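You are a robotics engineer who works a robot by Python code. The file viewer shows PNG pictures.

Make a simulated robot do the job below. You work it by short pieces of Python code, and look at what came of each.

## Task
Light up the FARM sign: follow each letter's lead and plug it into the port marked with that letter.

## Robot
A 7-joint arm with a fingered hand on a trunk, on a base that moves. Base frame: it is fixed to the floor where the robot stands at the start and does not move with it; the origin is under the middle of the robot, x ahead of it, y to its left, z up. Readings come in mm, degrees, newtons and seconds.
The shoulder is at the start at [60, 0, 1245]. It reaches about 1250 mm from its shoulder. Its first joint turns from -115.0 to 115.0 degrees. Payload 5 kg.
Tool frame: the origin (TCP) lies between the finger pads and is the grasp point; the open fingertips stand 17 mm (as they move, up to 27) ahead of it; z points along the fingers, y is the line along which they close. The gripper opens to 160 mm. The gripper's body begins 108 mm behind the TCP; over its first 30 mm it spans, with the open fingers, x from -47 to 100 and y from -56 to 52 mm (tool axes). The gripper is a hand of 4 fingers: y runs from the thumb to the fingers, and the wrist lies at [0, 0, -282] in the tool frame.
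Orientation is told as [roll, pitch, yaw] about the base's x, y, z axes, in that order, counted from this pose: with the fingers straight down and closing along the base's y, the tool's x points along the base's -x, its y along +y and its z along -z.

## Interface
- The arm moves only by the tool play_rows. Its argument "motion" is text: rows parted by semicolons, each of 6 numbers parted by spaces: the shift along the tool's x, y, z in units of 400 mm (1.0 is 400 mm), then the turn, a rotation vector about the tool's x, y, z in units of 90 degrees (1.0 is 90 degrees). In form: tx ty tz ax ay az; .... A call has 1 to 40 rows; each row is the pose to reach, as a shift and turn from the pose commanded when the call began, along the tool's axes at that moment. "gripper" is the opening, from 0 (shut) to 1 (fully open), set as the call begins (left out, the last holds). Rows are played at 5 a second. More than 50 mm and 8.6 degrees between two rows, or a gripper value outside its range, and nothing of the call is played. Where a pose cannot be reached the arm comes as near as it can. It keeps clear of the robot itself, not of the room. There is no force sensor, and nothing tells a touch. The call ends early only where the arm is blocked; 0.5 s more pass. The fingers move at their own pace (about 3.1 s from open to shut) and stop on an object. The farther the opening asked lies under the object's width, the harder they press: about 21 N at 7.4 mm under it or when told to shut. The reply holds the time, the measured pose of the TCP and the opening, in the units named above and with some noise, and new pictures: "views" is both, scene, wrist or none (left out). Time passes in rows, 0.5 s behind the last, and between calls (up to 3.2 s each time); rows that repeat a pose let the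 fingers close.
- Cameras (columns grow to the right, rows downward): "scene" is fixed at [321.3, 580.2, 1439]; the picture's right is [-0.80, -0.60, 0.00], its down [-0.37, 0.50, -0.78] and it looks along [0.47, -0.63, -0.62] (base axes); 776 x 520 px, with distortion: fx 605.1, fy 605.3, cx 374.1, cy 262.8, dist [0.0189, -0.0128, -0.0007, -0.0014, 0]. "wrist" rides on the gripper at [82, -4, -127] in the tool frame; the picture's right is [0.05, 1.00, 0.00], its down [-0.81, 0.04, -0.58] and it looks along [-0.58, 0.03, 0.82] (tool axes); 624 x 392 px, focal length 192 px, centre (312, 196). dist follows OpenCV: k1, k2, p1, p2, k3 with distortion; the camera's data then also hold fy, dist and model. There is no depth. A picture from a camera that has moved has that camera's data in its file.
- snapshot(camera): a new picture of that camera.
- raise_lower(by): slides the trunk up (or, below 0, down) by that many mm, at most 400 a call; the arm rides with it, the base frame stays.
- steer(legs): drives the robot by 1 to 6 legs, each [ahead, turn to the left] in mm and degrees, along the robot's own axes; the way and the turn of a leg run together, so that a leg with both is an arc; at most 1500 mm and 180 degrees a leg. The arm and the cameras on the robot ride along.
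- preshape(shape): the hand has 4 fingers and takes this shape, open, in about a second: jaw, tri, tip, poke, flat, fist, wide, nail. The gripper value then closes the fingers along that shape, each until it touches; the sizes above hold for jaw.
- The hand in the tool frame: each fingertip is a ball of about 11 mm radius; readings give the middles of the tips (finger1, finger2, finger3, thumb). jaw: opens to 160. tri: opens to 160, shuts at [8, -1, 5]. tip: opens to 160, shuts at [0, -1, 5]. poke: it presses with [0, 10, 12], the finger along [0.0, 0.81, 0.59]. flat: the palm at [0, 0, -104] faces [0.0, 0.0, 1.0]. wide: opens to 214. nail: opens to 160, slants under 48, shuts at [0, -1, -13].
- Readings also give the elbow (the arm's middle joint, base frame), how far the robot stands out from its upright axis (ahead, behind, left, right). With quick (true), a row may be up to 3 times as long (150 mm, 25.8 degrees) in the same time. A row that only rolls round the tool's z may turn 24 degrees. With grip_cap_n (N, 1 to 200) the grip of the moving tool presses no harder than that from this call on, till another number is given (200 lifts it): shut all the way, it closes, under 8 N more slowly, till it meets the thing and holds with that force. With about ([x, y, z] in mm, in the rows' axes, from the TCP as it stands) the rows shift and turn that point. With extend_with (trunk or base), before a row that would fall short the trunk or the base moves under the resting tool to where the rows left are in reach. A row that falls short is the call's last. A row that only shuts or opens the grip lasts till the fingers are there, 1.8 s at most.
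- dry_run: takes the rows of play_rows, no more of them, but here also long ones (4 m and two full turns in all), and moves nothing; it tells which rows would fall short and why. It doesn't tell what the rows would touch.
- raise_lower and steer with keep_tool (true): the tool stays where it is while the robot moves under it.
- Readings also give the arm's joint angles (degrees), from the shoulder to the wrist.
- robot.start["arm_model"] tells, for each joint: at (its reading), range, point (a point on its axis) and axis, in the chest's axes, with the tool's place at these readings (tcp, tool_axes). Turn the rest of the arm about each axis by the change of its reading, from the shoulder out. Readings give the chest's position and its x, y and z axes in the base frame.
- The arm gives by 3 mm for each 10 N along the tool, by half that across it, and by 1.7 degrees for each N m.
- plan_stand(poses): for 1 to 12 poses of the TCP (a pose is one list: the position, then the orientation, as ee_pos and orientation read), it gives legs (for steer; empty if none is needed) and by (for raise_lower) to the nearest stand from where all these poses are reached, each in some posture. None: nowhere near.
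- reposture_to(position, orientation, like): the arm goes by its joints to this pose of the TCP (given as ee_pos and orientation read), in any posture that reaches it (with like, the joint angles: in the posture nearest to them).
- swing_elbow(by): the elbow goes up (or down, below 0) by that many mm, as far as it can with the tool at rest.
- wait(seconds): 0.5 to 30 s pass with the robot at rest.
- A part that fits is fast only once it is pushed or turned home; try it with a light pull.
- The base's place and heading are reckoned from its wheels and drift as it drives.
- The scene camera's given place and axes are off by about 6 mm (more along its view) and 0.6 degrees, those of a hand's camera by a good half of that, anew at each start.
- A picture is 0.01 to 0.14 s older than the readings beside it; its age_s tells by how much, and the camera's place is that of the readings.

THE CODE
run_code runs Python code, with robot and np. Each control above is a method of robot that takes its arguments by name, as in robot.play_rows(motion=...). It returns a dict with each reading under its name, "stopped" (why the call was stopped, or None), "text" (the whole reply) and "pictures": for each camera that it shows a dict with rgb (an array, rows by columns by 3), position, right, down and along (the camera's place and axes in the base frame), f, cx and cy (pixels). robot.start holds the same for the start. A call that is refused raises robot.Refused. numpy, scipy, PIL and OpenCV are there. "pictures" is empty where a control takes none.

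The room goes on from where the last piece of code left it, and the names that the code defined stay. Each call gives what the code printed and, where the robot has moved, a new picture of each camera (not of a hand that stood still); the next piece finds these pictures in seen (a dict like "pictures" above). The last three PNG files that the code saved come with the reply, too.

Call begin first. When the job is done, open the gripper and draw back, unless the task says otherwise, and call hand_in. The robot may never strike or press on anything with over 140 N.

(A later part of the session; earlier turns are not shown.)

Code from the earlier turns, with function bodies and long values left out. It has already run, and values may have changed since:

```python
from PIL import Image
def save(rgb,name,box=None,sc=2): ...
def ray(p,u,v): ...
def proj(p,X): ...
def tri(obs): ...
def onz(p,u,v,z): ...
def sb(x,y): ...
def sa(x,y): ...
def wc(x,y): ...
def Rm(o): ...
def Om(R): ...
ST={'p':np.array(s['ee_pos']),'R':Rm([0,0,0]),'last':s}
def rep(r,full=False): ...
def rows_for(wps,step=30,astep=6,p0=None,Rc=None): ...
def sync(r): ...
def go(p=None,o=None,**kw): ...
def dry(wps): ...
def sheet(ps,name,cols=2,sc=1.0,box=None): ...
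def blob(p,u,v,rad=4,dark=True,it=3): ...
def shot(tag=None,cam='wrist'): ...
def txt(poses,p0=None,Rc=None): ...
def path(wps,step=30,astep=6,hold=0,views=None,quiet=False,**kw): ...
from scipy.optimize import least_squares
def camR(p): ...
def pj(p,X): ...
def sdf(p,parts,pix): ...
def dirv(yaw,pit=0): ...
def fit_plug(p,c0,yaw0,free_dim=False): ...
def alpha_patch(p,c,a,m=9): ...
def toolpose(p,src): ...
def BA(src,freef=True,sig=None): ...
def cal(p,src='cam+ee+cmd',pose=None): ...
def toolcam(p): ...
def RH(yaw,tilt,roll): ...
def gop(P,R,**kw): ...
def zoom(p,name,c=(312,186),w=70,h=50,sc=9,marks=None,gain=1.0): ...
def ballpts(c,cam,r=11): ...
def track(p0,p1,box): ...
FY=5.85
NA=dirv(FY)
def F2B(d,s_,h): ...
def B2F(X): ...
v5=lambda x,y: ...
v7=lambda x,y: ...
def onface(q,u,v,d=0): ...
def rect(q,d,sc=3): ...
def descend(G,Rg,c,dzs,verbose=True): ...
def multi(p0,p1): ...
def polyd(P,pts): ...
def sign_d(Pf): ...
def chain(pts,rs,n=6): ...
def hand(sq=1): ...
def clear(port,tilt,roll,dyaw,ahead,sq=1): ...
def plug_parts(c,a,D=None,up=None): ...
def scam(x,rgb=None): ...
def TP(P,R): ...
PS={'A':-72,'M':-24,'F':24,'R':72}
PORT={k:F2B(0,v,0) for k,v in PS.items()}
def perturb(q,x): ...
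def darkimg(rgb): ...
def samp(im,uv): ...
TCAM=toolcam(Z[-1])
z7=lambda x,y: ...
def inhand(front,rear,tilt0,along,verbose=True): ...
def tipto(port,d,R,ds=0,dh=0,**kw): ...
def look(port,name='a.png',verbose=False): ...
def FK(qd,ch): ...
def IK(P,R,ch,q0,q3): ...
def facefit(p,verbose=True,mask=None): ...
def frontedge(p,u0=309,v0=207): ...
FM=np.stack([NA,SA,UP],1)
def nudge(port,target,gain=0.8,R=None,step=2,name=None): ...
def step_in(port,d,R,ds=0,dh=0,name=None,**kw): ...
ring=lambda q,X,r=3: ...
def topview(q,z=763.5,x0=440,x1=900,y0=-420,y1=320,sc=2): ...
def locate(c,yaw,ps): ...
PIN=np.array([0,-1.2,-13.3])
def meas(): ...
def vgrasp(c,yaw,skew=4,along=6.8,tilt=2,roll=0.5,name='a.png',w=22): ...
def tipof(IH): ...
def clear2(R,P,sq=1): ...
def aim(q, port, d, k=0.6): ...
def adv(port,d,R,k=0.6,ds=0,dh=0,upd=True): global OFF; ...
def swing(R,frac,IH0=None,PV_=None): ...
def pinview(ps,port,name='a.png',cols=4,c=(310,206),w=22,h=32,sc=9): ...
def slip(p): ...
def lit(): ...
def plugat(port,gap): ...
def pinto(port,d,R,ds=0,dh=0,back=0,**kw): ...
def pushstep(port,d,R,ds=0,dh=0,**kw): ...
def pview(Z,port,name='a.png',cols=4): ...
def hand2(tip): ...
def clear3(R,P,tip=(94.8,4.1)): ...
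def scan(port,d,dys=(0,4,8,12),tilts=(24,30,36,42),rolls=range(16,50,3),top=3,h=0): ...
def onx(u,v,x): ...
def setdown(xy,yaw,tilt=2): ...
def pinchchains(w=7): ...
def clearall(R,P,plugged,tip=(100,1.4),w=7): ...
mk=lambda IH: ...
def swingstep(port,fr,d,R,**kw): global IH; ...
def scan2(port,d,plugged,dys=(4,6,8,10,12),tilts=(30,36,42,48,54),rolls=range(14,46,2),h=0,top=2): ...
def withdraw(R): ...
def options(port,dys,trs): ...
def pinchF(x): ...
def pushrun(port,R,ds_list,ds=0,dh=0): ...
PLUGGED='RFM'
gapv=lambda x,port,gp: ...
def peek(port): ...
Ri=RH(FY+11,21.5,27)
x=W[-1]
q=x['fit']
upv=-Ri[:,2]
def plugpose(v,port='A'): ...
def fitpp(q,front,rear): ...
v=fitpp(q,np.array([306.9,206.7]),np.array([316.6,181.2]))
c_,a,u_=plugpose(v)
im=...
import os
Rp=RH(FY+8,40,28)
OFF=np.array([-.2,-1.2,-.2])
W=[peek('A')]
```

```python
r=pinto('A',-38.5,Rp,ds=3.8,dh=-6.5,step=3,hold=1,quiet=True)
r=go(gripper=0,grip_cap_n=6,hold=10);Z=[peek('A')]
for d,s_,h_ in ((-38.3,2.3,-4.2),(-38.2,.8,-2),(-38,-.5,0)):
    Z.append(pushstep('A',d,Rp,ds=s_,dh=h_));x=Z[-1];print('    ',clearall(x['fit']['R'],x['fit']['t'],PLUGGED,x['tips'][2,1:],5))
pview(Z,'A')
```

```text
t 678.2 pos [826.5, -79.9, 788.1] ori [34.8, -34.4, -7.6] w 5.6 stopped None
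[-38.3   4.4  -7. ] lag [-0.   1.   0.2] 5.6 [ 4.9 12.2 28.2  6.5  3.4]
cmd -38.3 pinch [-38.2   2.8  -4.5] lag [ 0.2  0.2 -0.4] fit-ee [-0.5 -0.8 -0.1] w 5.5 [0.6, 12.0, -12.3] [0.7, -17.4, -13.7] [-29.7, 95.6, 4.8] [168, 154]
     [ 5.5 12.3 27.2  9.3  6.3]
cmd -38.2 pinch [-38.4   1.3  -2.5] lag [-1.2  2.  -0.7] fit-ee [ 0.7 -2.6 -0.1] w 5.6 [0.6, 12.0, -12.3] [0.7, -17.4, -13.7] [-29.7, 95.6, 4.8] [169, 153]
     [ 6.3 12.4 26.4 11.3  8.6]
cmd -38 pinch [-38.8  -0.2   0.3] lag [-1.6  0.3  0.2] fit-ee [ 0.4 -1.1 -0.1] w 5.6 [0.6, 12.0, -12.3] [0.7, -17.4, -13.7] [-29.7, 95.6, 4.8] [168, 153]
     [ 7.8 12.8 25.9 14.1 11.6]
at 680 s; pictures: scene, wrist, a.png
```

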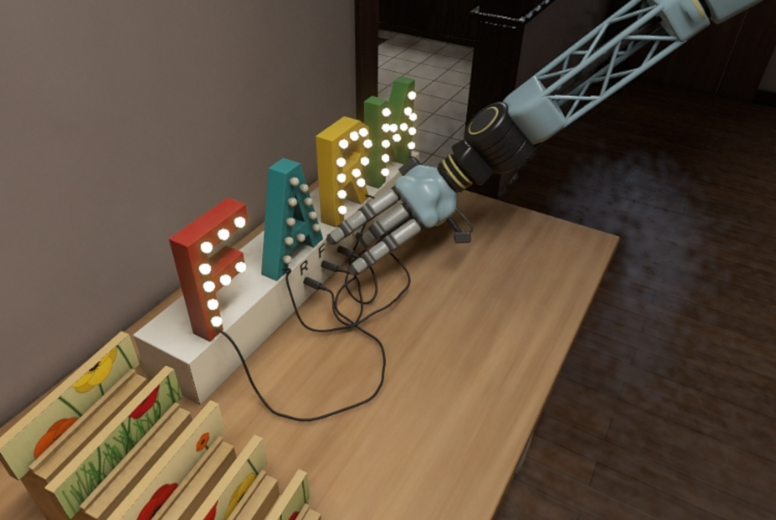

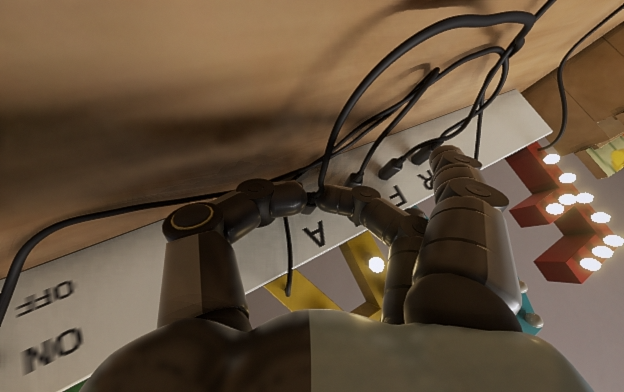

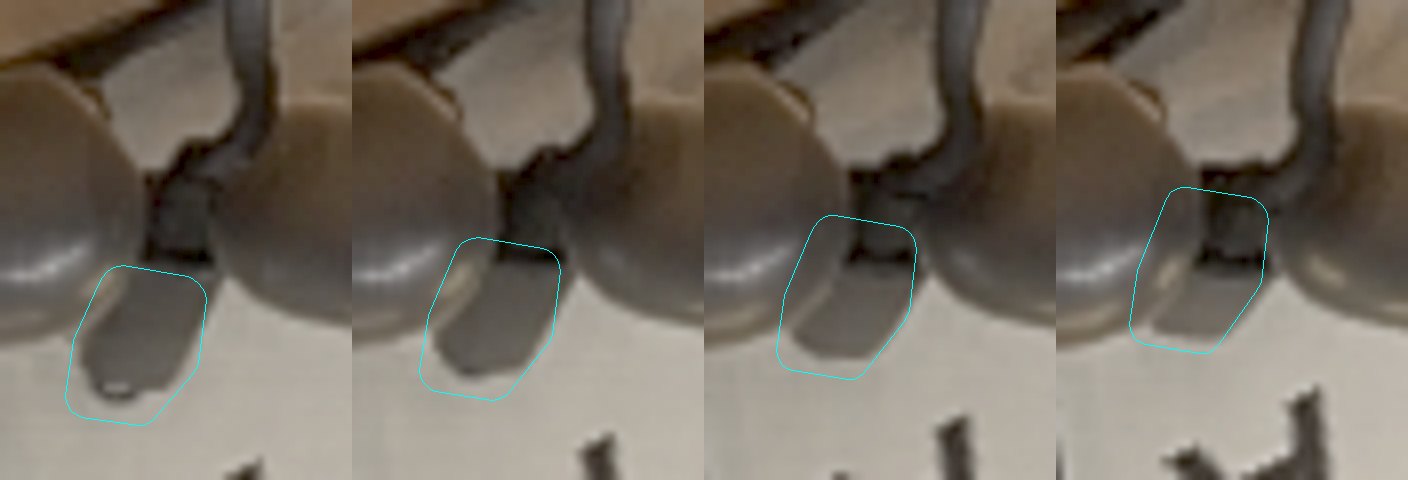

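```python
Rp=RH(FY+8,42,32)
r=pinto('A',-37.5,Rp,ds=-.9,dh=-.2,step=2,astep=2,quiet=True,gripper=0,grip_cap_n=7)
Z=[]
pushrun('A',Rp,(-37,-35,-33,-31.5),ds=-.9,dh=-.2)
pview(Z[-4:],'A')
```

```text
cmd -37 pinch [-38.   -0.8  -0.1] lag [-1.6  0.3 -1.3] fit-ee [ 0.3 -1.4  1.2] w 5.3 [0.3, 10.9, -11.9] [0.7, -17.4, -13.7] [-29.7, 95.6, 4.8] [168, 154]
     [11.2 13.2 22.6 10.9 13.7] [ 0.4  0.1 -0. ]
cmd -35 pinch [-36.7  -0.9  -0.1] lag [-2.2 -0.1 -0.1] fit-ee [ 0.1 -1.  -0. ] w 5.4 [0.3, 10.9, -11.9] [0.7, -17.4, -13.7] [-29.7, 95.6, 4.8] [169, 155]
     [10.4 12.1 21.5 10.9 13.5] [ 0.4  0.1 -0. ]
cmd -33 pinch [-35.4  -0.7   0.6] lag [-3.4  0.9  0.7] fit-ee [ 0.6 -1.8 -0.1] w 5.3 [0.3, 10.9, -11.9] [0.7, -17.4, -13.7] [-29.7, 95.6, 4.8] [168, 153]
     [10.2 10.9 20.5 11.6 13.6] [ 0.3 -0.  -0.1]
cmd -31.5 pinch [-34.   -0.7   0.3] lag [-3.5  0.2 -1.3] fit-ee [ 0.6 -1.   1.6] w 5.4 [0.3, 10.9, -11.9] [0.7, -17.4, -13.7] [-29.7, 95.6, 4.8] [170, 153]
     [ 9.3  9.8 19.4 11.2 13.2] [ 0.3 -0.  -0.1]
at 684 s; pictures: scene, wrist, a.png
```

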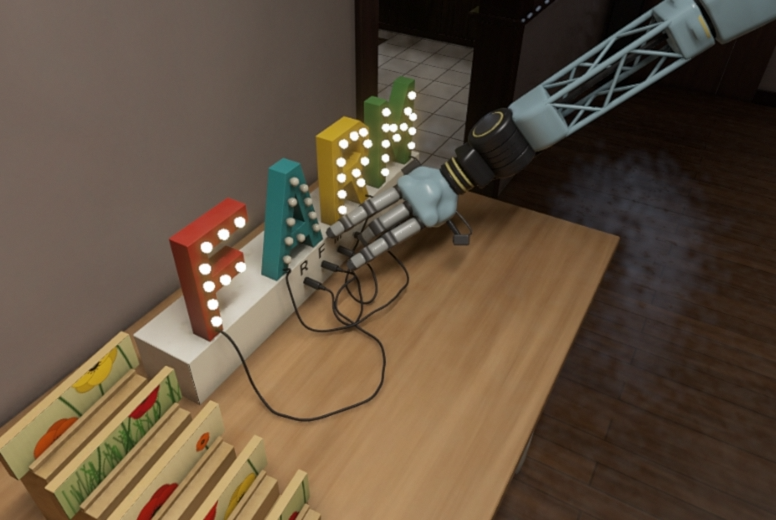

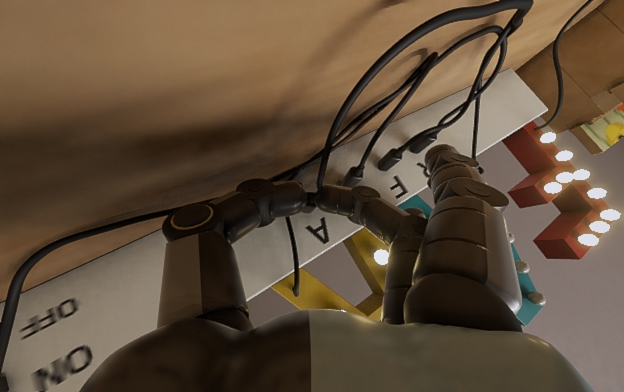

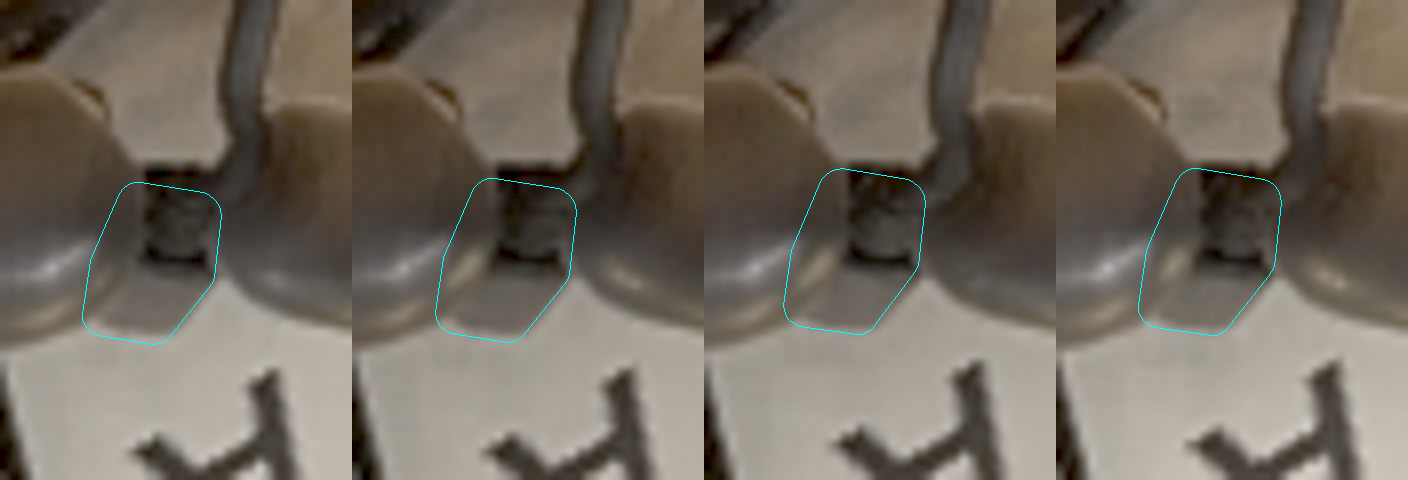

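```python
Z=[Z[-1]]
for d in (-30,-28.5,-27,-26):
    Z.append(pushstep('A',d,Rp,ds=-1.1,dh=-.2))
pview(Z[-4:],'A');print(lit())
```

```text
cmd -30 pinch [-33.5  -0.7   0.2] lag [-4.6  0.2 -1.3] fit-ee [ 0.8 -0.9  1.5] w 5.3 [0.3, 10.9, -11.9] [0.7, -17.4, -13.7] [-29.7, 95.6, 4.8] [168, 153]
cmd -28.5 pinch [-31.1  -0.9  -0.6] lag [-3.2 -0.5 -0.8] fit-ee [ 0.2 -0.4  0.2] w 5.3 [0.3, 10.9, -11.9] [0.7, -17.4, -13.7] [-29.7, 95.6, 4.8] [251, 251]
cmd -27 pinch [-30.   -0.4  -0.4] lag [-3.3  1.1 -0.2] fit-ee [ 0.  -1.4 -0.2] w 5.9 [0.3, 11.5, -11.7] [-0.8, -16.7, -15.0] [-29.7, 95.6, 4.8] [252, 252]
cmd -26 pinch [-29.5  -0.8  -0.4] lag [-3.9  0.7 -0.2] fit-ee [-0.  -1.5 -0.2] w 6.1 [0.3, 11.5, -11.7] [-0.8, -16.7, -15.0] [-29.7, 95.6, 4.8] [252, 252]
{'F': [253, 253, 252], 'A': [252, 252], 'R': [251, 252, 251], 'M': [252, 252]}
at 686 s; pictures: scene, wrist, a.png
```

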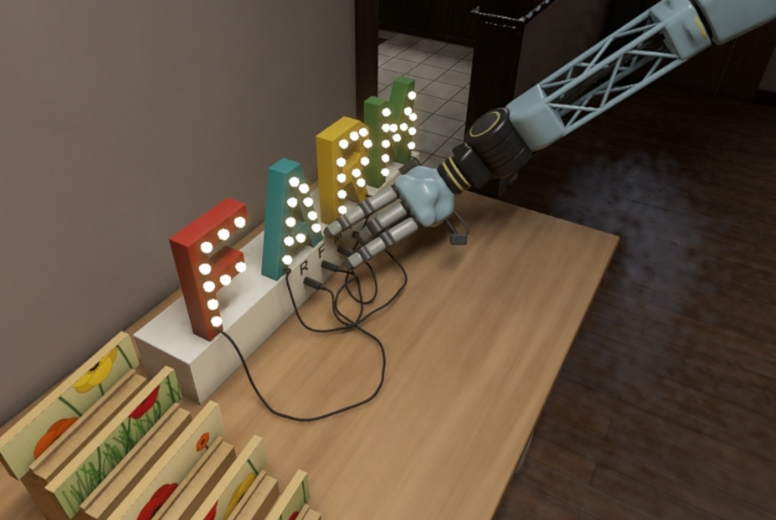

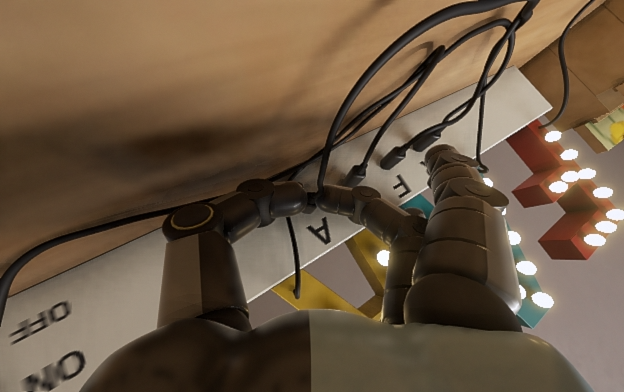

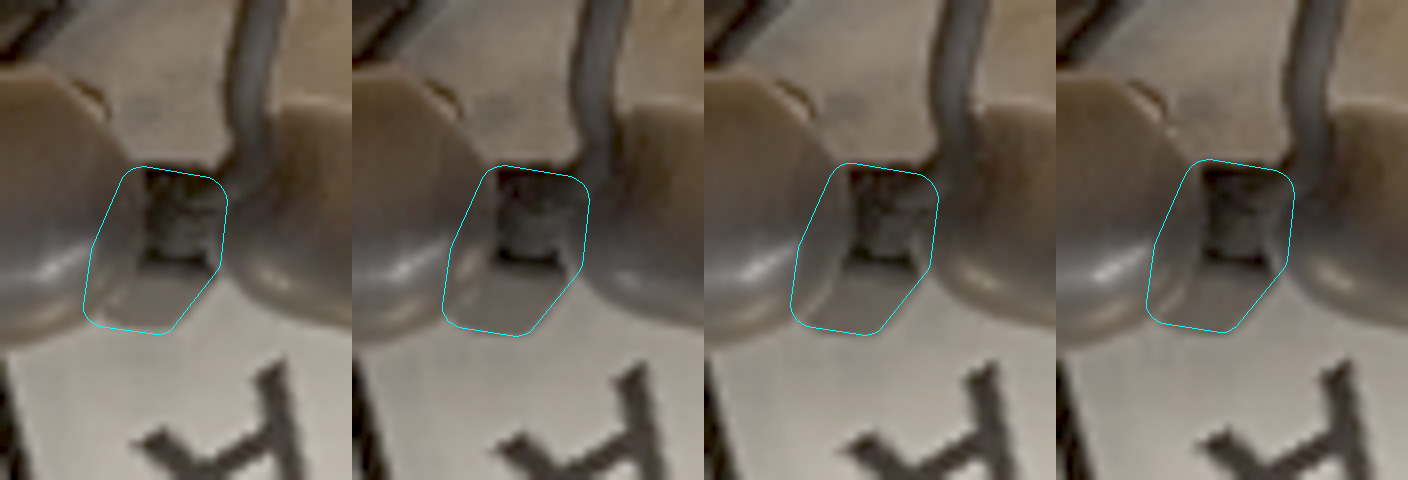

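```python
for d in (-29.5,-32.5):
    Z.append(pushstep('A',d,Rp,ds=-1,dh=-.2))
r=pinto('A',-30,Rp,ds=-1,dh=-.2,step=2,hold=1,quiet=True)
r=go(gripper=26/160,hold=5);print(lit())
withdraw(Rp)
V=[]
for s_ in (-48,48):
    Rv=RH(FY,2,0);Pv=F2B(-75,s_,75);print(clearall(Rv,Pv,'RFMA',(125,-15),120))
    r=go(Pv,Rv,step=15,hold=2,gripper=.85);x=shot();V.append(x)
print(lit())
ims=[]
for x in V:
    q=cal(x);cc=pj(q,F2B(-10,B2F(x['cp'])[1],0))[0]
    ims.append(zoom(x,None,c=cc,w=70,h=32,sc=9,gain=1.4,marks=[pj(q,plug_parts(PORT[k]-NA*13.25,NA,up=-Rp[:,2])[0]) for k in 'RFMA']))
sheet(ims,'a.png',cols=1)
```

```text
cmd -29.5 pinch [-30.7  -0.9   0.3] lag [-1.4  0.   0. ] fit-ee [-0.1 -1.   0.3] w 5.3 [0.3, 11.5, -11.7] [0.1, -16.8, -14.0] [-29.7, 95.6, 4.8] [252, 252]
cmd -32.5 pinch [-32.3  -1.1   0.6] lag [-0.2 -1.5  1.2] fit-ee [ 0.   0.3 -0.6] w 4.8 [0.0, 11.1, -12.1] [0.1, -16.8, -14.0] [-29.7, 95.6, 4.8] [252, 252]
t 689.8 pos [834.8, -84.5, 796.1] ori [40.4, -34.5, -11.7] w 26.2 stopped None
{'F': [253, 253, 252], 'A': [252, 252], 'R': [251, 252, 251], 'M': [252, 252]}
t 694.0 pos [774.7, -97.0, 891.3] ori [10.7, -14.9, 3.1] w 31.7 stopped None
[ 56.7  36.4  30.3 117.2  73.6]
t 695.5 pos [780.9, -74.6, 878.6] ori [0.2, -2.3, 5.8] w 107.8 stopped None
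[ 56.7  36.4  30.9 117.2  79. ]
t 697.9 pos [771.7, 24.3, 876.8] ori [0.1, -2.3, 5.7] w 135.7 stopped None
{'F': [253, 252, 252], 'A': [252, 252], 'R': [34, 27, 38], 'M': [91, 252]}
at 698 s; pictures: scene, wrist, a.png
```

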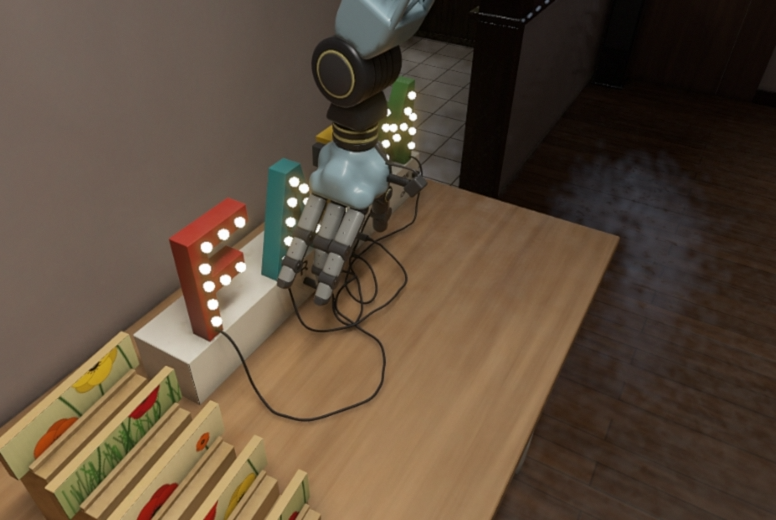

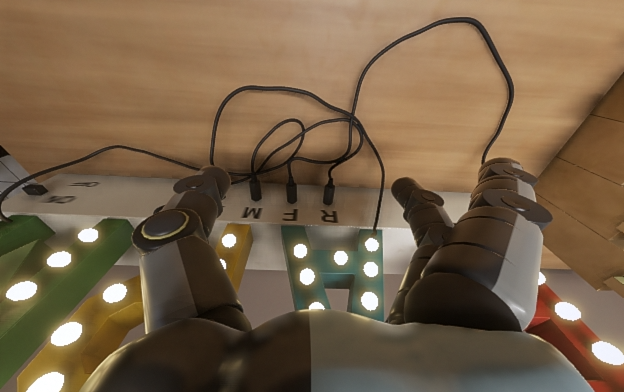

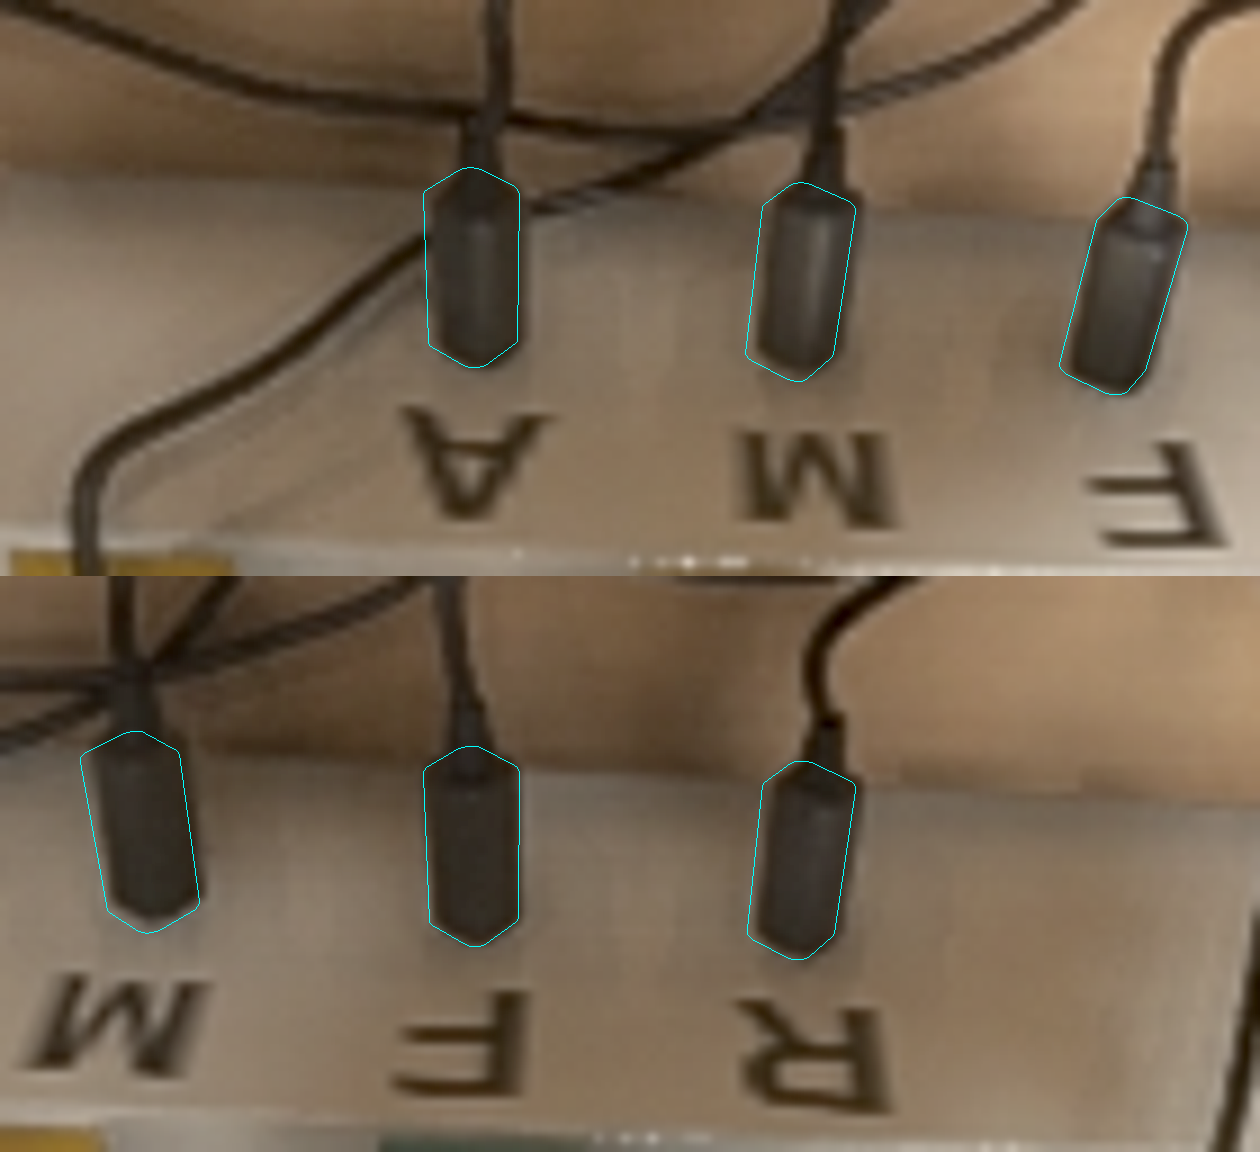

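```python
V2=[]
for s_,t in ((0,-3),(-24,-3)):
    Rv=RH(FY,t,0);Pv=F2B(-72,s_,32);print(clearall(Rv,Pv,'RFMA',(125,-15),150))
for s_,t in ((0,-3),(-24,-3)):
    Rv=RH(FY,t,0);Pv=F2B(-72,s_,50)
    r=go(Pv,Rv,step=10,hold=3,gripper=1.0,quiet=True);xs=[shot() for _ in range(3)]
    x=dict(xs[0]);x['rgb']=np.mean([k['rgb'] for k in xs],0).astype(np.uint8);V2.append(x)
ims=[]
for x in V2:
    q=cal(x);cc=pj(q,F2B(-10,0,0))[0]
    ims.append(zoom(x,None,c=cc,w=85,h=32,sc=8,gain=1.4,marks=[pj(q,plug_parts(PORT[k]-NA*13.25,NA,up=-Rp[:,2])[0]) for k in 'RFMA']))
sheet(ims,'a.png',cols=1)
```

```text
[30.5 20.9 11.4 74.2 39.3]
[30.5 20.9 13.8 74.2 36. ]
at 701 s; pictures: scene, wrist, a.png
```

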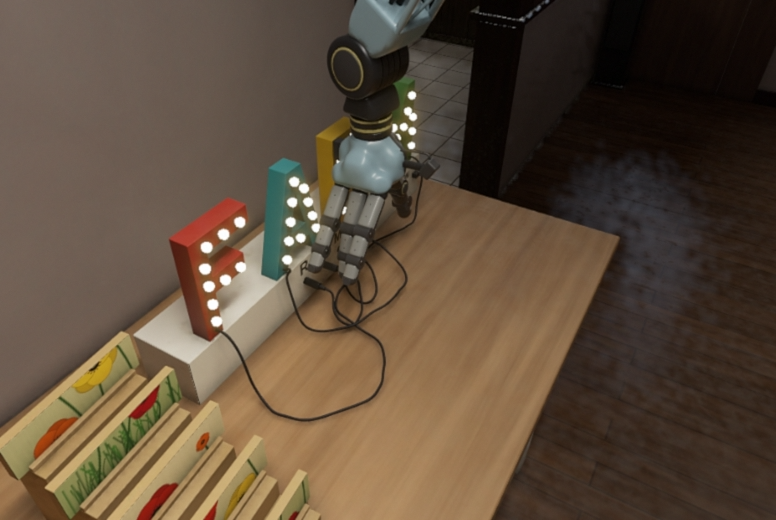

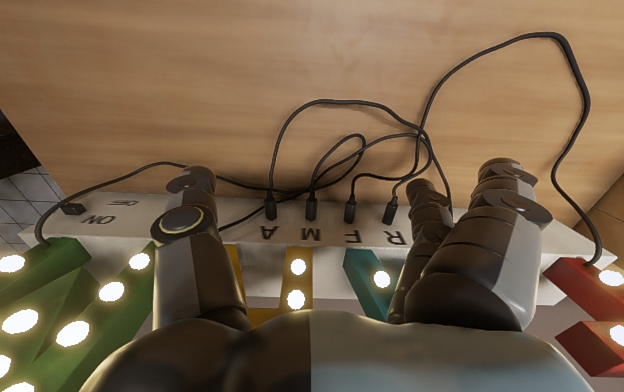

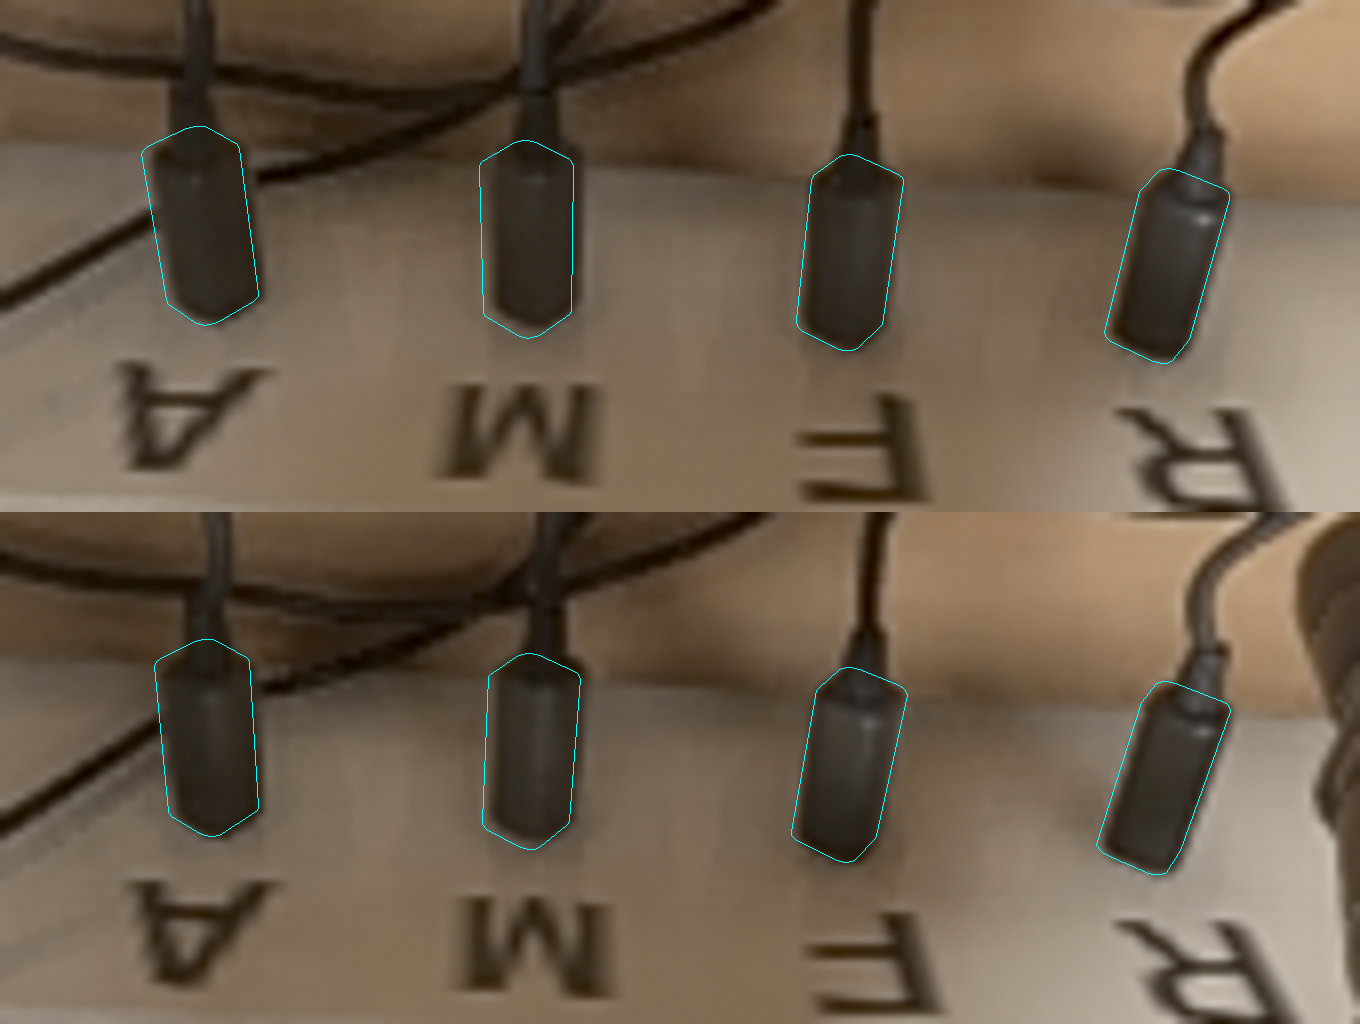

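```python
r=go([680,-40,920],RH(-20,0,0),step=25,astep=7,quiet=True,gripper=.5)
Rk=RH(FY-90,0,30)
r=go([690,-50,900],Rk,step=25,astep=8,hold=1)
r=robot.preshape(shape='poke');ST['last']=r;print(r['text'])
```

```text
t 705.3 pos [688.3, -49.2, 899.1] ori [29.9, 0.1, -84.3] w 80.3 stopped None
clock: 706.9
ee_pos: [688.7, -49.4, 899.4]
orientation: [30.0, 0.0, -84.1]
grip_width: 0.2
shape: poke
fingertips: [[29.4, 12.1, -36.2], [0.2, 13.2, -38.0], [-30.0, 12.9, -37.8], [0.5, 6.5, 4.2]]
joint angles: [38.2, 57.9, 34.5, 125.0, 29.4, -28.9, -60.6]
elbow: [420.1, -254.5, 1546.9]
trunk travel left (down, up): [-666.0, 324.0]
robot x, y, heading: [-1.1, 2.1, -0.0]
stands out: [743.0, 310.0, 350.0, 350.0]
chest position: [-0.4, -1.3, 1311.8]
chest axes: [[1.0, 0.0, -0.0001], [0.0, 1.0, 0.0], [0.0001, 0.0, 1.0]]
at 707 s; pictures: scene, wrist
```

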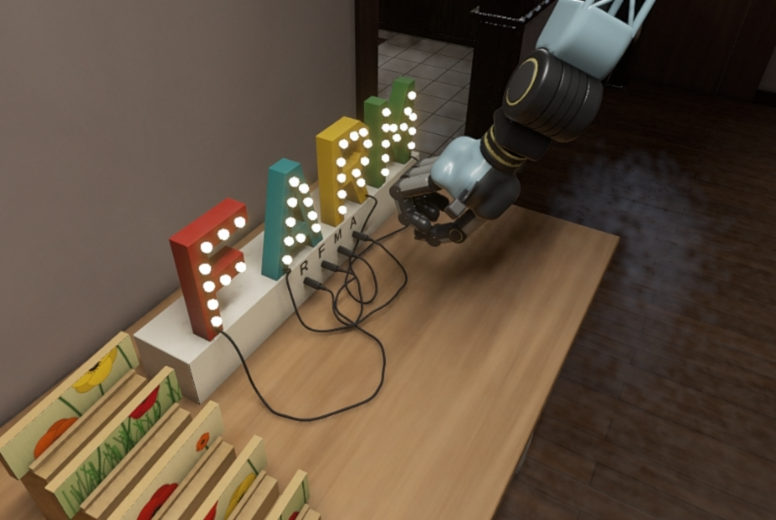

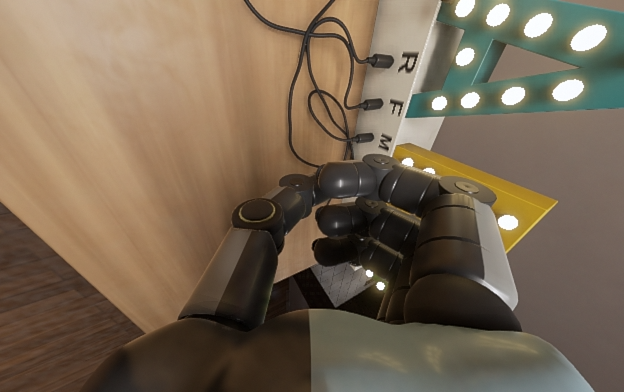

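```python
J=[onx(378,161,41),onx(463,186,43),onx(296,181,11),onx(258,212,13)];print(np.round(J,1))
TT=np.array([.5,6.5,4.2])
def pokehand():
    f=lambda x:chain([np.r_[x,12.5,-37.5],np.r_[x,J[0][1:]],np.r_[x,J[1][1:]],np.r_[x,38,-114]],[11,12,14,14])
    th=chain([TT,np.r_[0,J[2][1:]],np.r_[0,J[3][1:]],np.array([0,-38,-106.])],[11,12,14,15])
    return np.vstack([f(-30),f(0),f(30)]),th
Hf,Ht=pokehand()
for ro in (34,38,42,46):
    R=RH(FY-90,0,ro);P=F2B(-33,PS['M'],14)-R@TT
    Xf=B2F(P+Hf[:,:3]@R.T);Xt=B2F(P+Ht[:,:3]@R.T)
    print(ro,(sign_d(Xf)-Hf[:,3:]).min(0).round(1),'thumb bottom',[(int(a[0]),round(a[2]-b,1)) for a,b in zip(Xt[::4],Ht[::4,3])][:6])
# M lead behind the plug
pm=V2[1];print(dry([(F2B(-33,PS['M'],14)-RH(FY-90,0,40)@TT,RH(FY-90,0,40))])['stopped'])
```

```text
[[ 41.   34.9 -31.5]
 [ 43.   65.5 -58.1]
 [ 11.  -12.6  -8. ]
 [ 13.  -31.6 -47.2]]
34 [22.8 12.5  3.8 81.9] thumb bottom [(-33, 3.0), (-51, 1.7), (-70, 9.3), (-93, 21.2), (-123, 56.6)]
38 [25.6 18.4  9.  80.6] thumb bottom [(-33, 3.0), (-51, 0.5), (-71, 6.7), (-94, 17.0), (-127, 50.2)]
42 [28.3 24.4 14.5 79. ] thumb bottom [(-33, 3.0), (-50, -0.8), (-71, 4.0), (-95, 12.6), (-130, 43.4)]
46 [31.  30.4 20.2 77.3] thumb bottom [(-33, 3.0), (-50, -2.0), (-71, 1.3), (-96, 8.2), (-133, 36.5)]
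every row is in reach
fingertips at the last pose, as now bent (base frame): [[795.0, -18.0, 851.0], [798.0, -48.0, 853.0], [801.0, -78.0, 853.0], [819.0, -46.0, 816.0]]
None
at 707 s; pictures: scene, wrist
```

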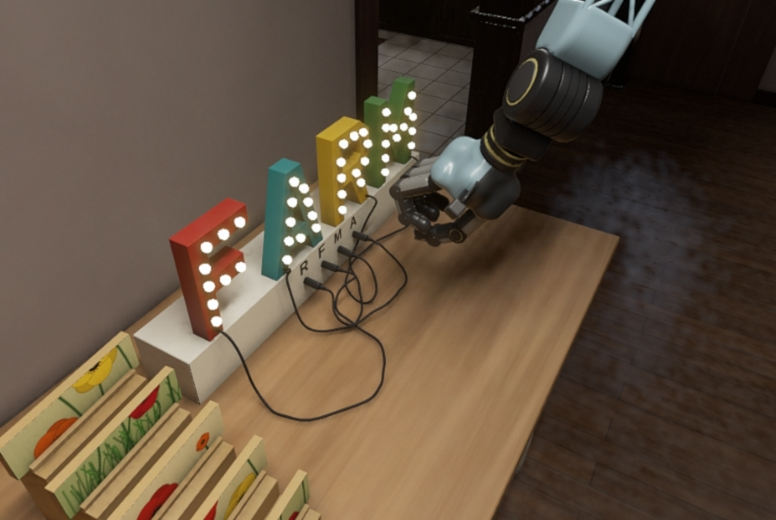

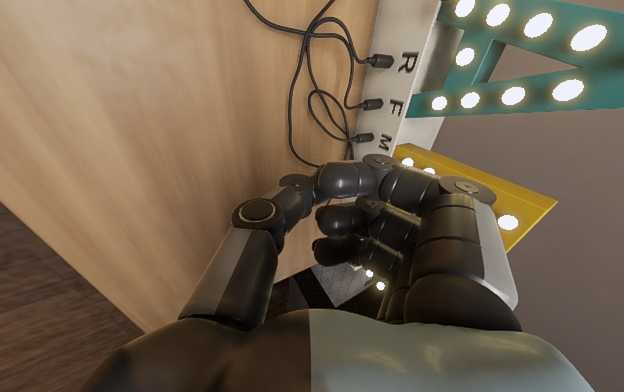

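```python
Rk=RH(FY-90,0,40)
def thumbto(d,s_,h,port='M',**kw): return go(F2B(d,PS[port]+s_,h)-Rk@TT-OFF,Rk,**kw)
OFF=np.array([0,-1.,-.3])
r=thumbto(-70,2.5,50,step=18,astep=5,quiet=True)
r=thumbto(-46,2.5,24,step=8,hold=2);x=shot();q=cal(x)
print(B2F(q['t']+q['R']@TT)-[0,PS['M'],0])
mp=lambda q:[pj(q,plug_parts(PORT[k]-NA*13.25,NA,up=-Rp[:,2])[0]) for k in 'RFM']
zoom(x,'a.png',c=(340,125),w=70,h=75,sc=7,gain=1.6,marks=mp(q)+[pj(TCAM,TT)])
ps=shot(cam='scene');zoom(ps,'b.png',c=(350,245),w=50,h=40,sc=10,gain=1.3);print(lit())
```

```text
t 710.1 pos [798.3, -45.1, 826.2] ori [39.8, 0.0, -84.2] w 0.2 stopped None
[-46.64   2.44  24.35]
{'F': [253, 253, 253], 'A': [252, 252], 'R': [251, 252, 251], 'M': [252, 252]}
at 710 s; pictures: scene, wrist, a.png, b.png
```

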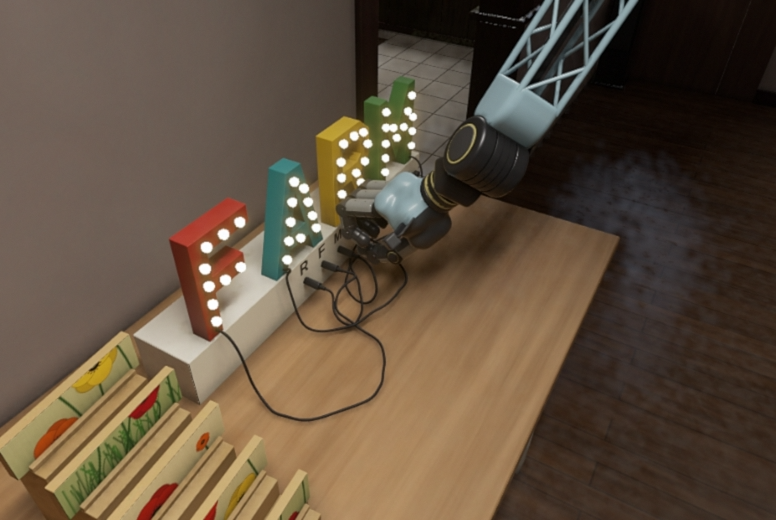

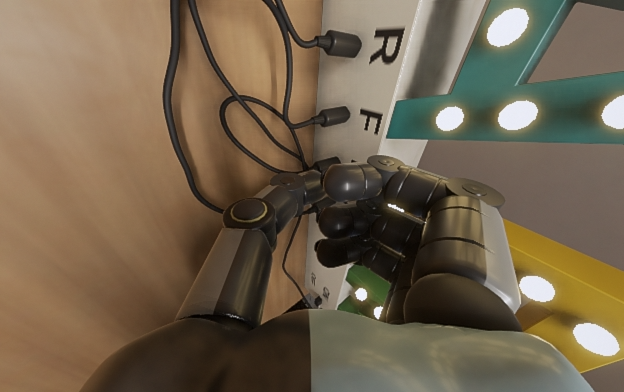

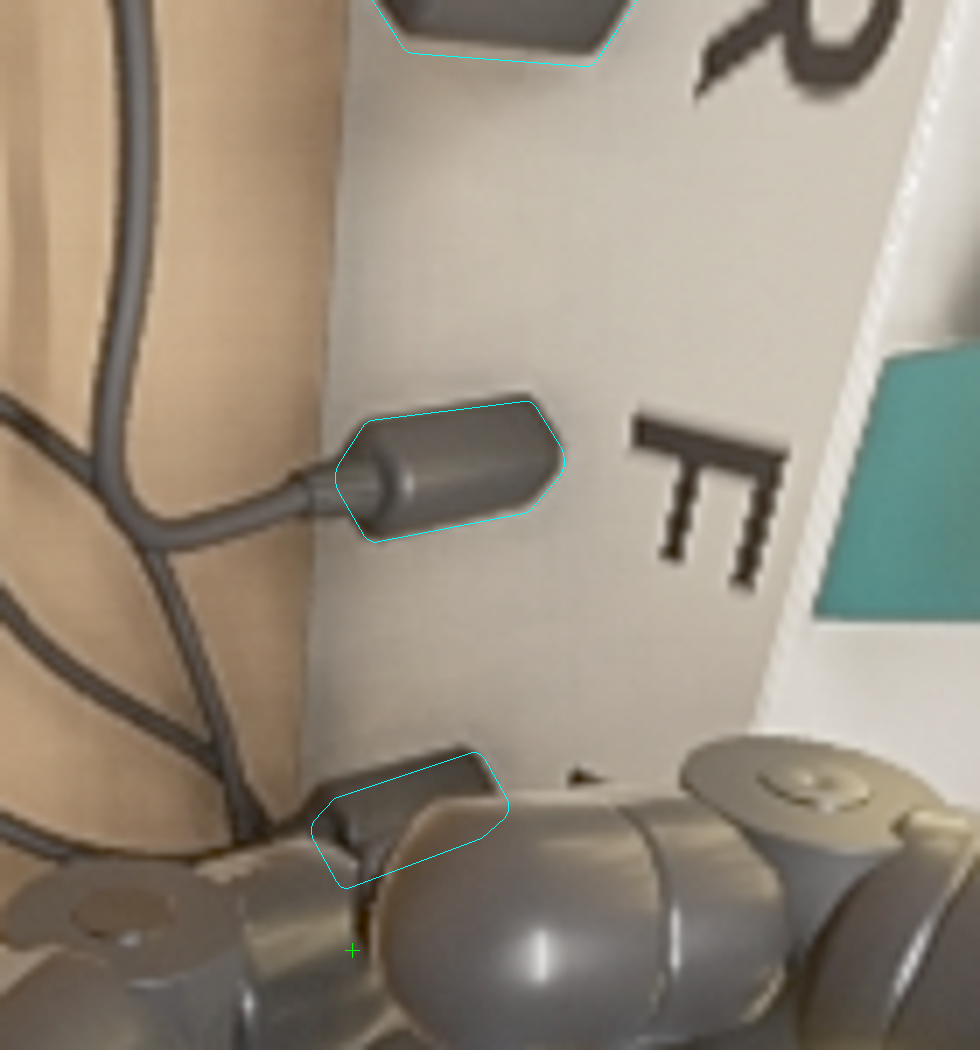

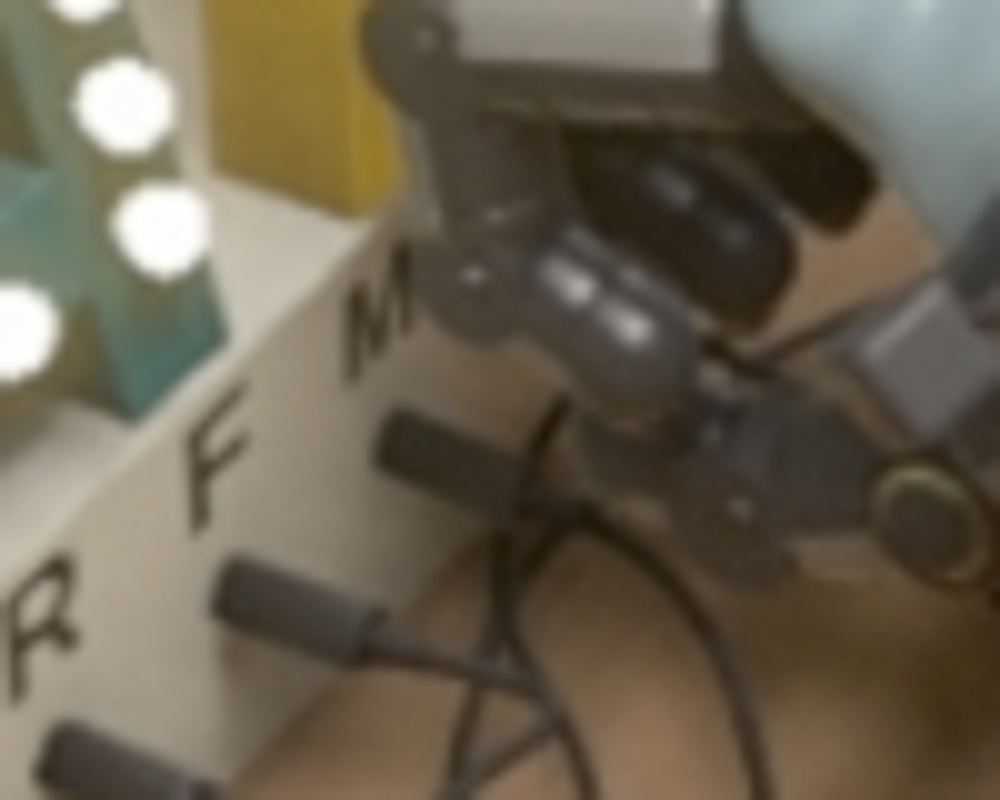

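```python
K=[]
def pokestep(d,s_,h):
    r=thumbto(d,s_,h,step=2.5,hold=1,quiet=True);x=shot();q=cal(x,'cam+ee');x['q']=q;x['ps']=shot(cam='scene');K.append(x)
    print(d,h,'tip',(B2F(q['t']+q['R']@TT)+OFF@FM-[0,PS['M'],0]).round(1),'lag',((x['ee']-x['cp'])@FM).round(1),r['fingertips'][3],lit()['M'])
for d,h in ((-41,15),(-37,14.5),(-34.5,14),(-32.5,13.6),(-30.5,13.2)): pokestep(d,3.2,h)
sheet([zoom(x,None,c=(330,145),w=32,h=42,sc=6,gain=1.6,marks=mp(x['q'])) for x in K[-4:]],'a.png',cols=4)
sheet([zoom(x['ps'],None,c=(348,252),w=24,h=20,sc=8,gain=1.5) for x in K[-4:]],'b.png',cols=4)
```

```text
-41 15 tip [-40.7   2.7  14.8] lag [ 0.6  0.2 -0.4] [0.2, -0.1, 4.0] [252, 253]
-37 14.5 tip [-38.3   1.7  14.1] lag [-0.7 -1.3 -0. ] [0.2, -0.1, 4.0] [252, 252]
-34.5 14 tip [-36.6   3.   14.6] lag [-1.6 -0.4  0.7] [0.9, -0.2, 5.3] [252, 252]
-32.5 13.6 tip [-35.6   2.9  13.3] lag [-3.3 -0.3 -0. ] [0.4, -0.6, 4.0] [252, 252]
-30.5 13.2 tip [-35.5   2.8  12.9] lag [-5.2 -0.4 -0. ] [0.5, -1.5, 5.5] [252, 253]
at 715 s; pictures: scene, wrist, a.png, b.png
```

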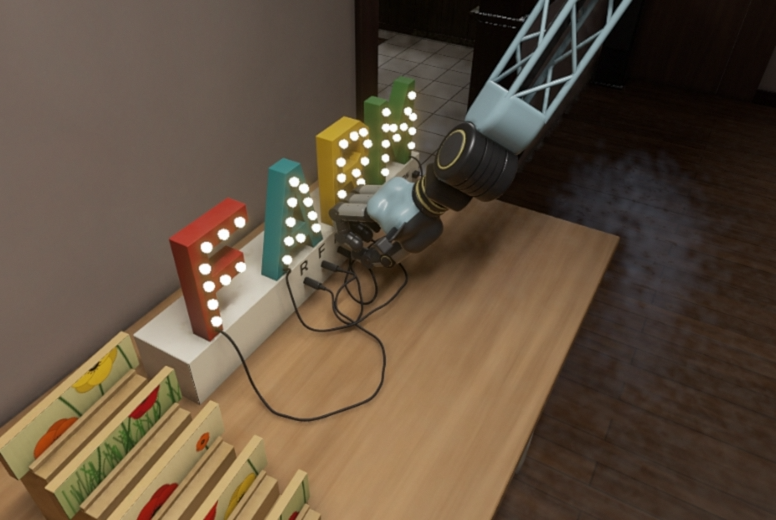

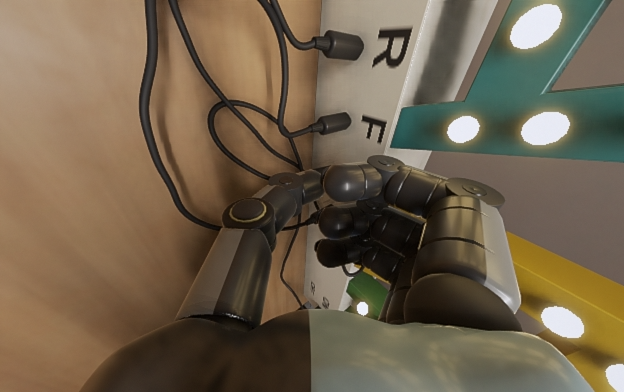

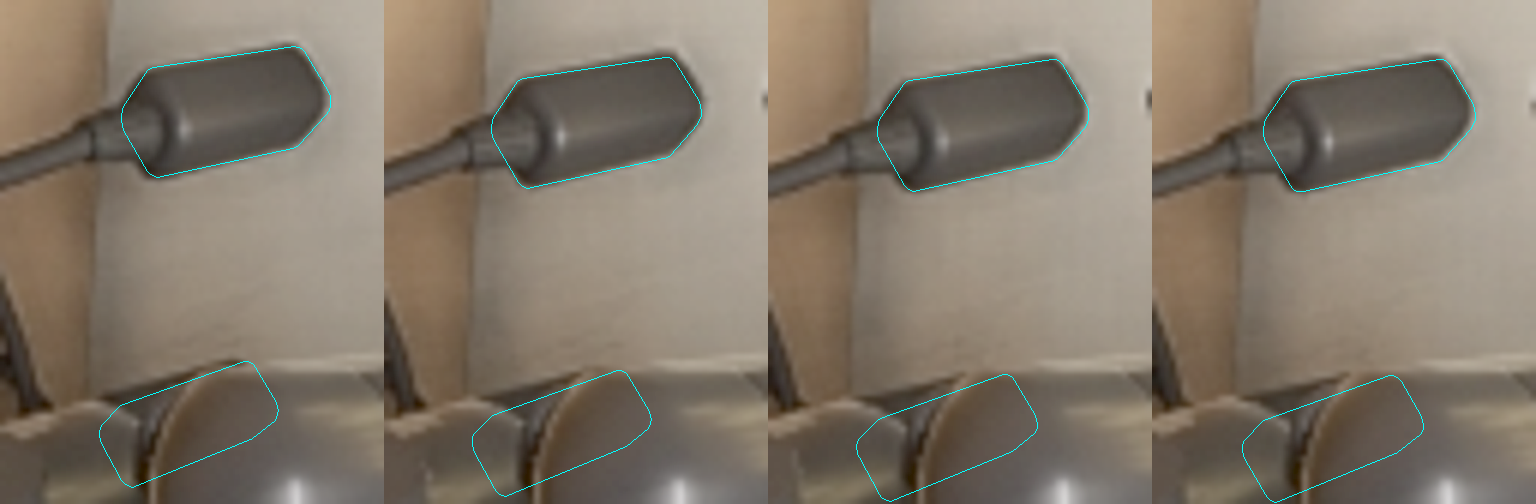

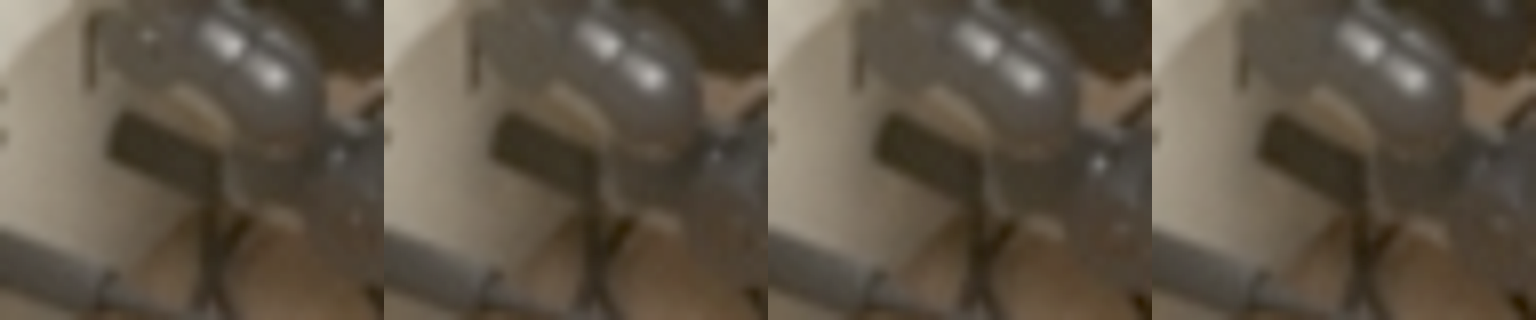

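```python
r=thumbto(-38,3.2,15,step=3,quiet=True)
r=thumbto(-46,2.5,24,step=4,hold=2,quiet=True);x2=shot();print(r['fingertips'],lit())
r=thumbto(-52,-14,40,step=6,hold=2,quiet=True);x3=shot()
ims=[]
for x_ in (x,x2,x3):
    q=cal(x_);ims.append(zoom(x_,None,c=(330,125),w=32,h=55,sc=8,gain=1.6,marks=mp(q)))
sheet(ims,'a.png',cols=3)
```

```text
[[29.7, 14.0, -39.3], [-0.1, 14.2, -39.6], [-29.4, 14.8, -38.6], [-0.7, 1.1, 4.4]] {'F': [253, 252, 253], 'A': [252, 252], 'R': [252, 252, 252], 'M': [252, 252]}
at 718 s; pictures: scene, wrist, a.png
```

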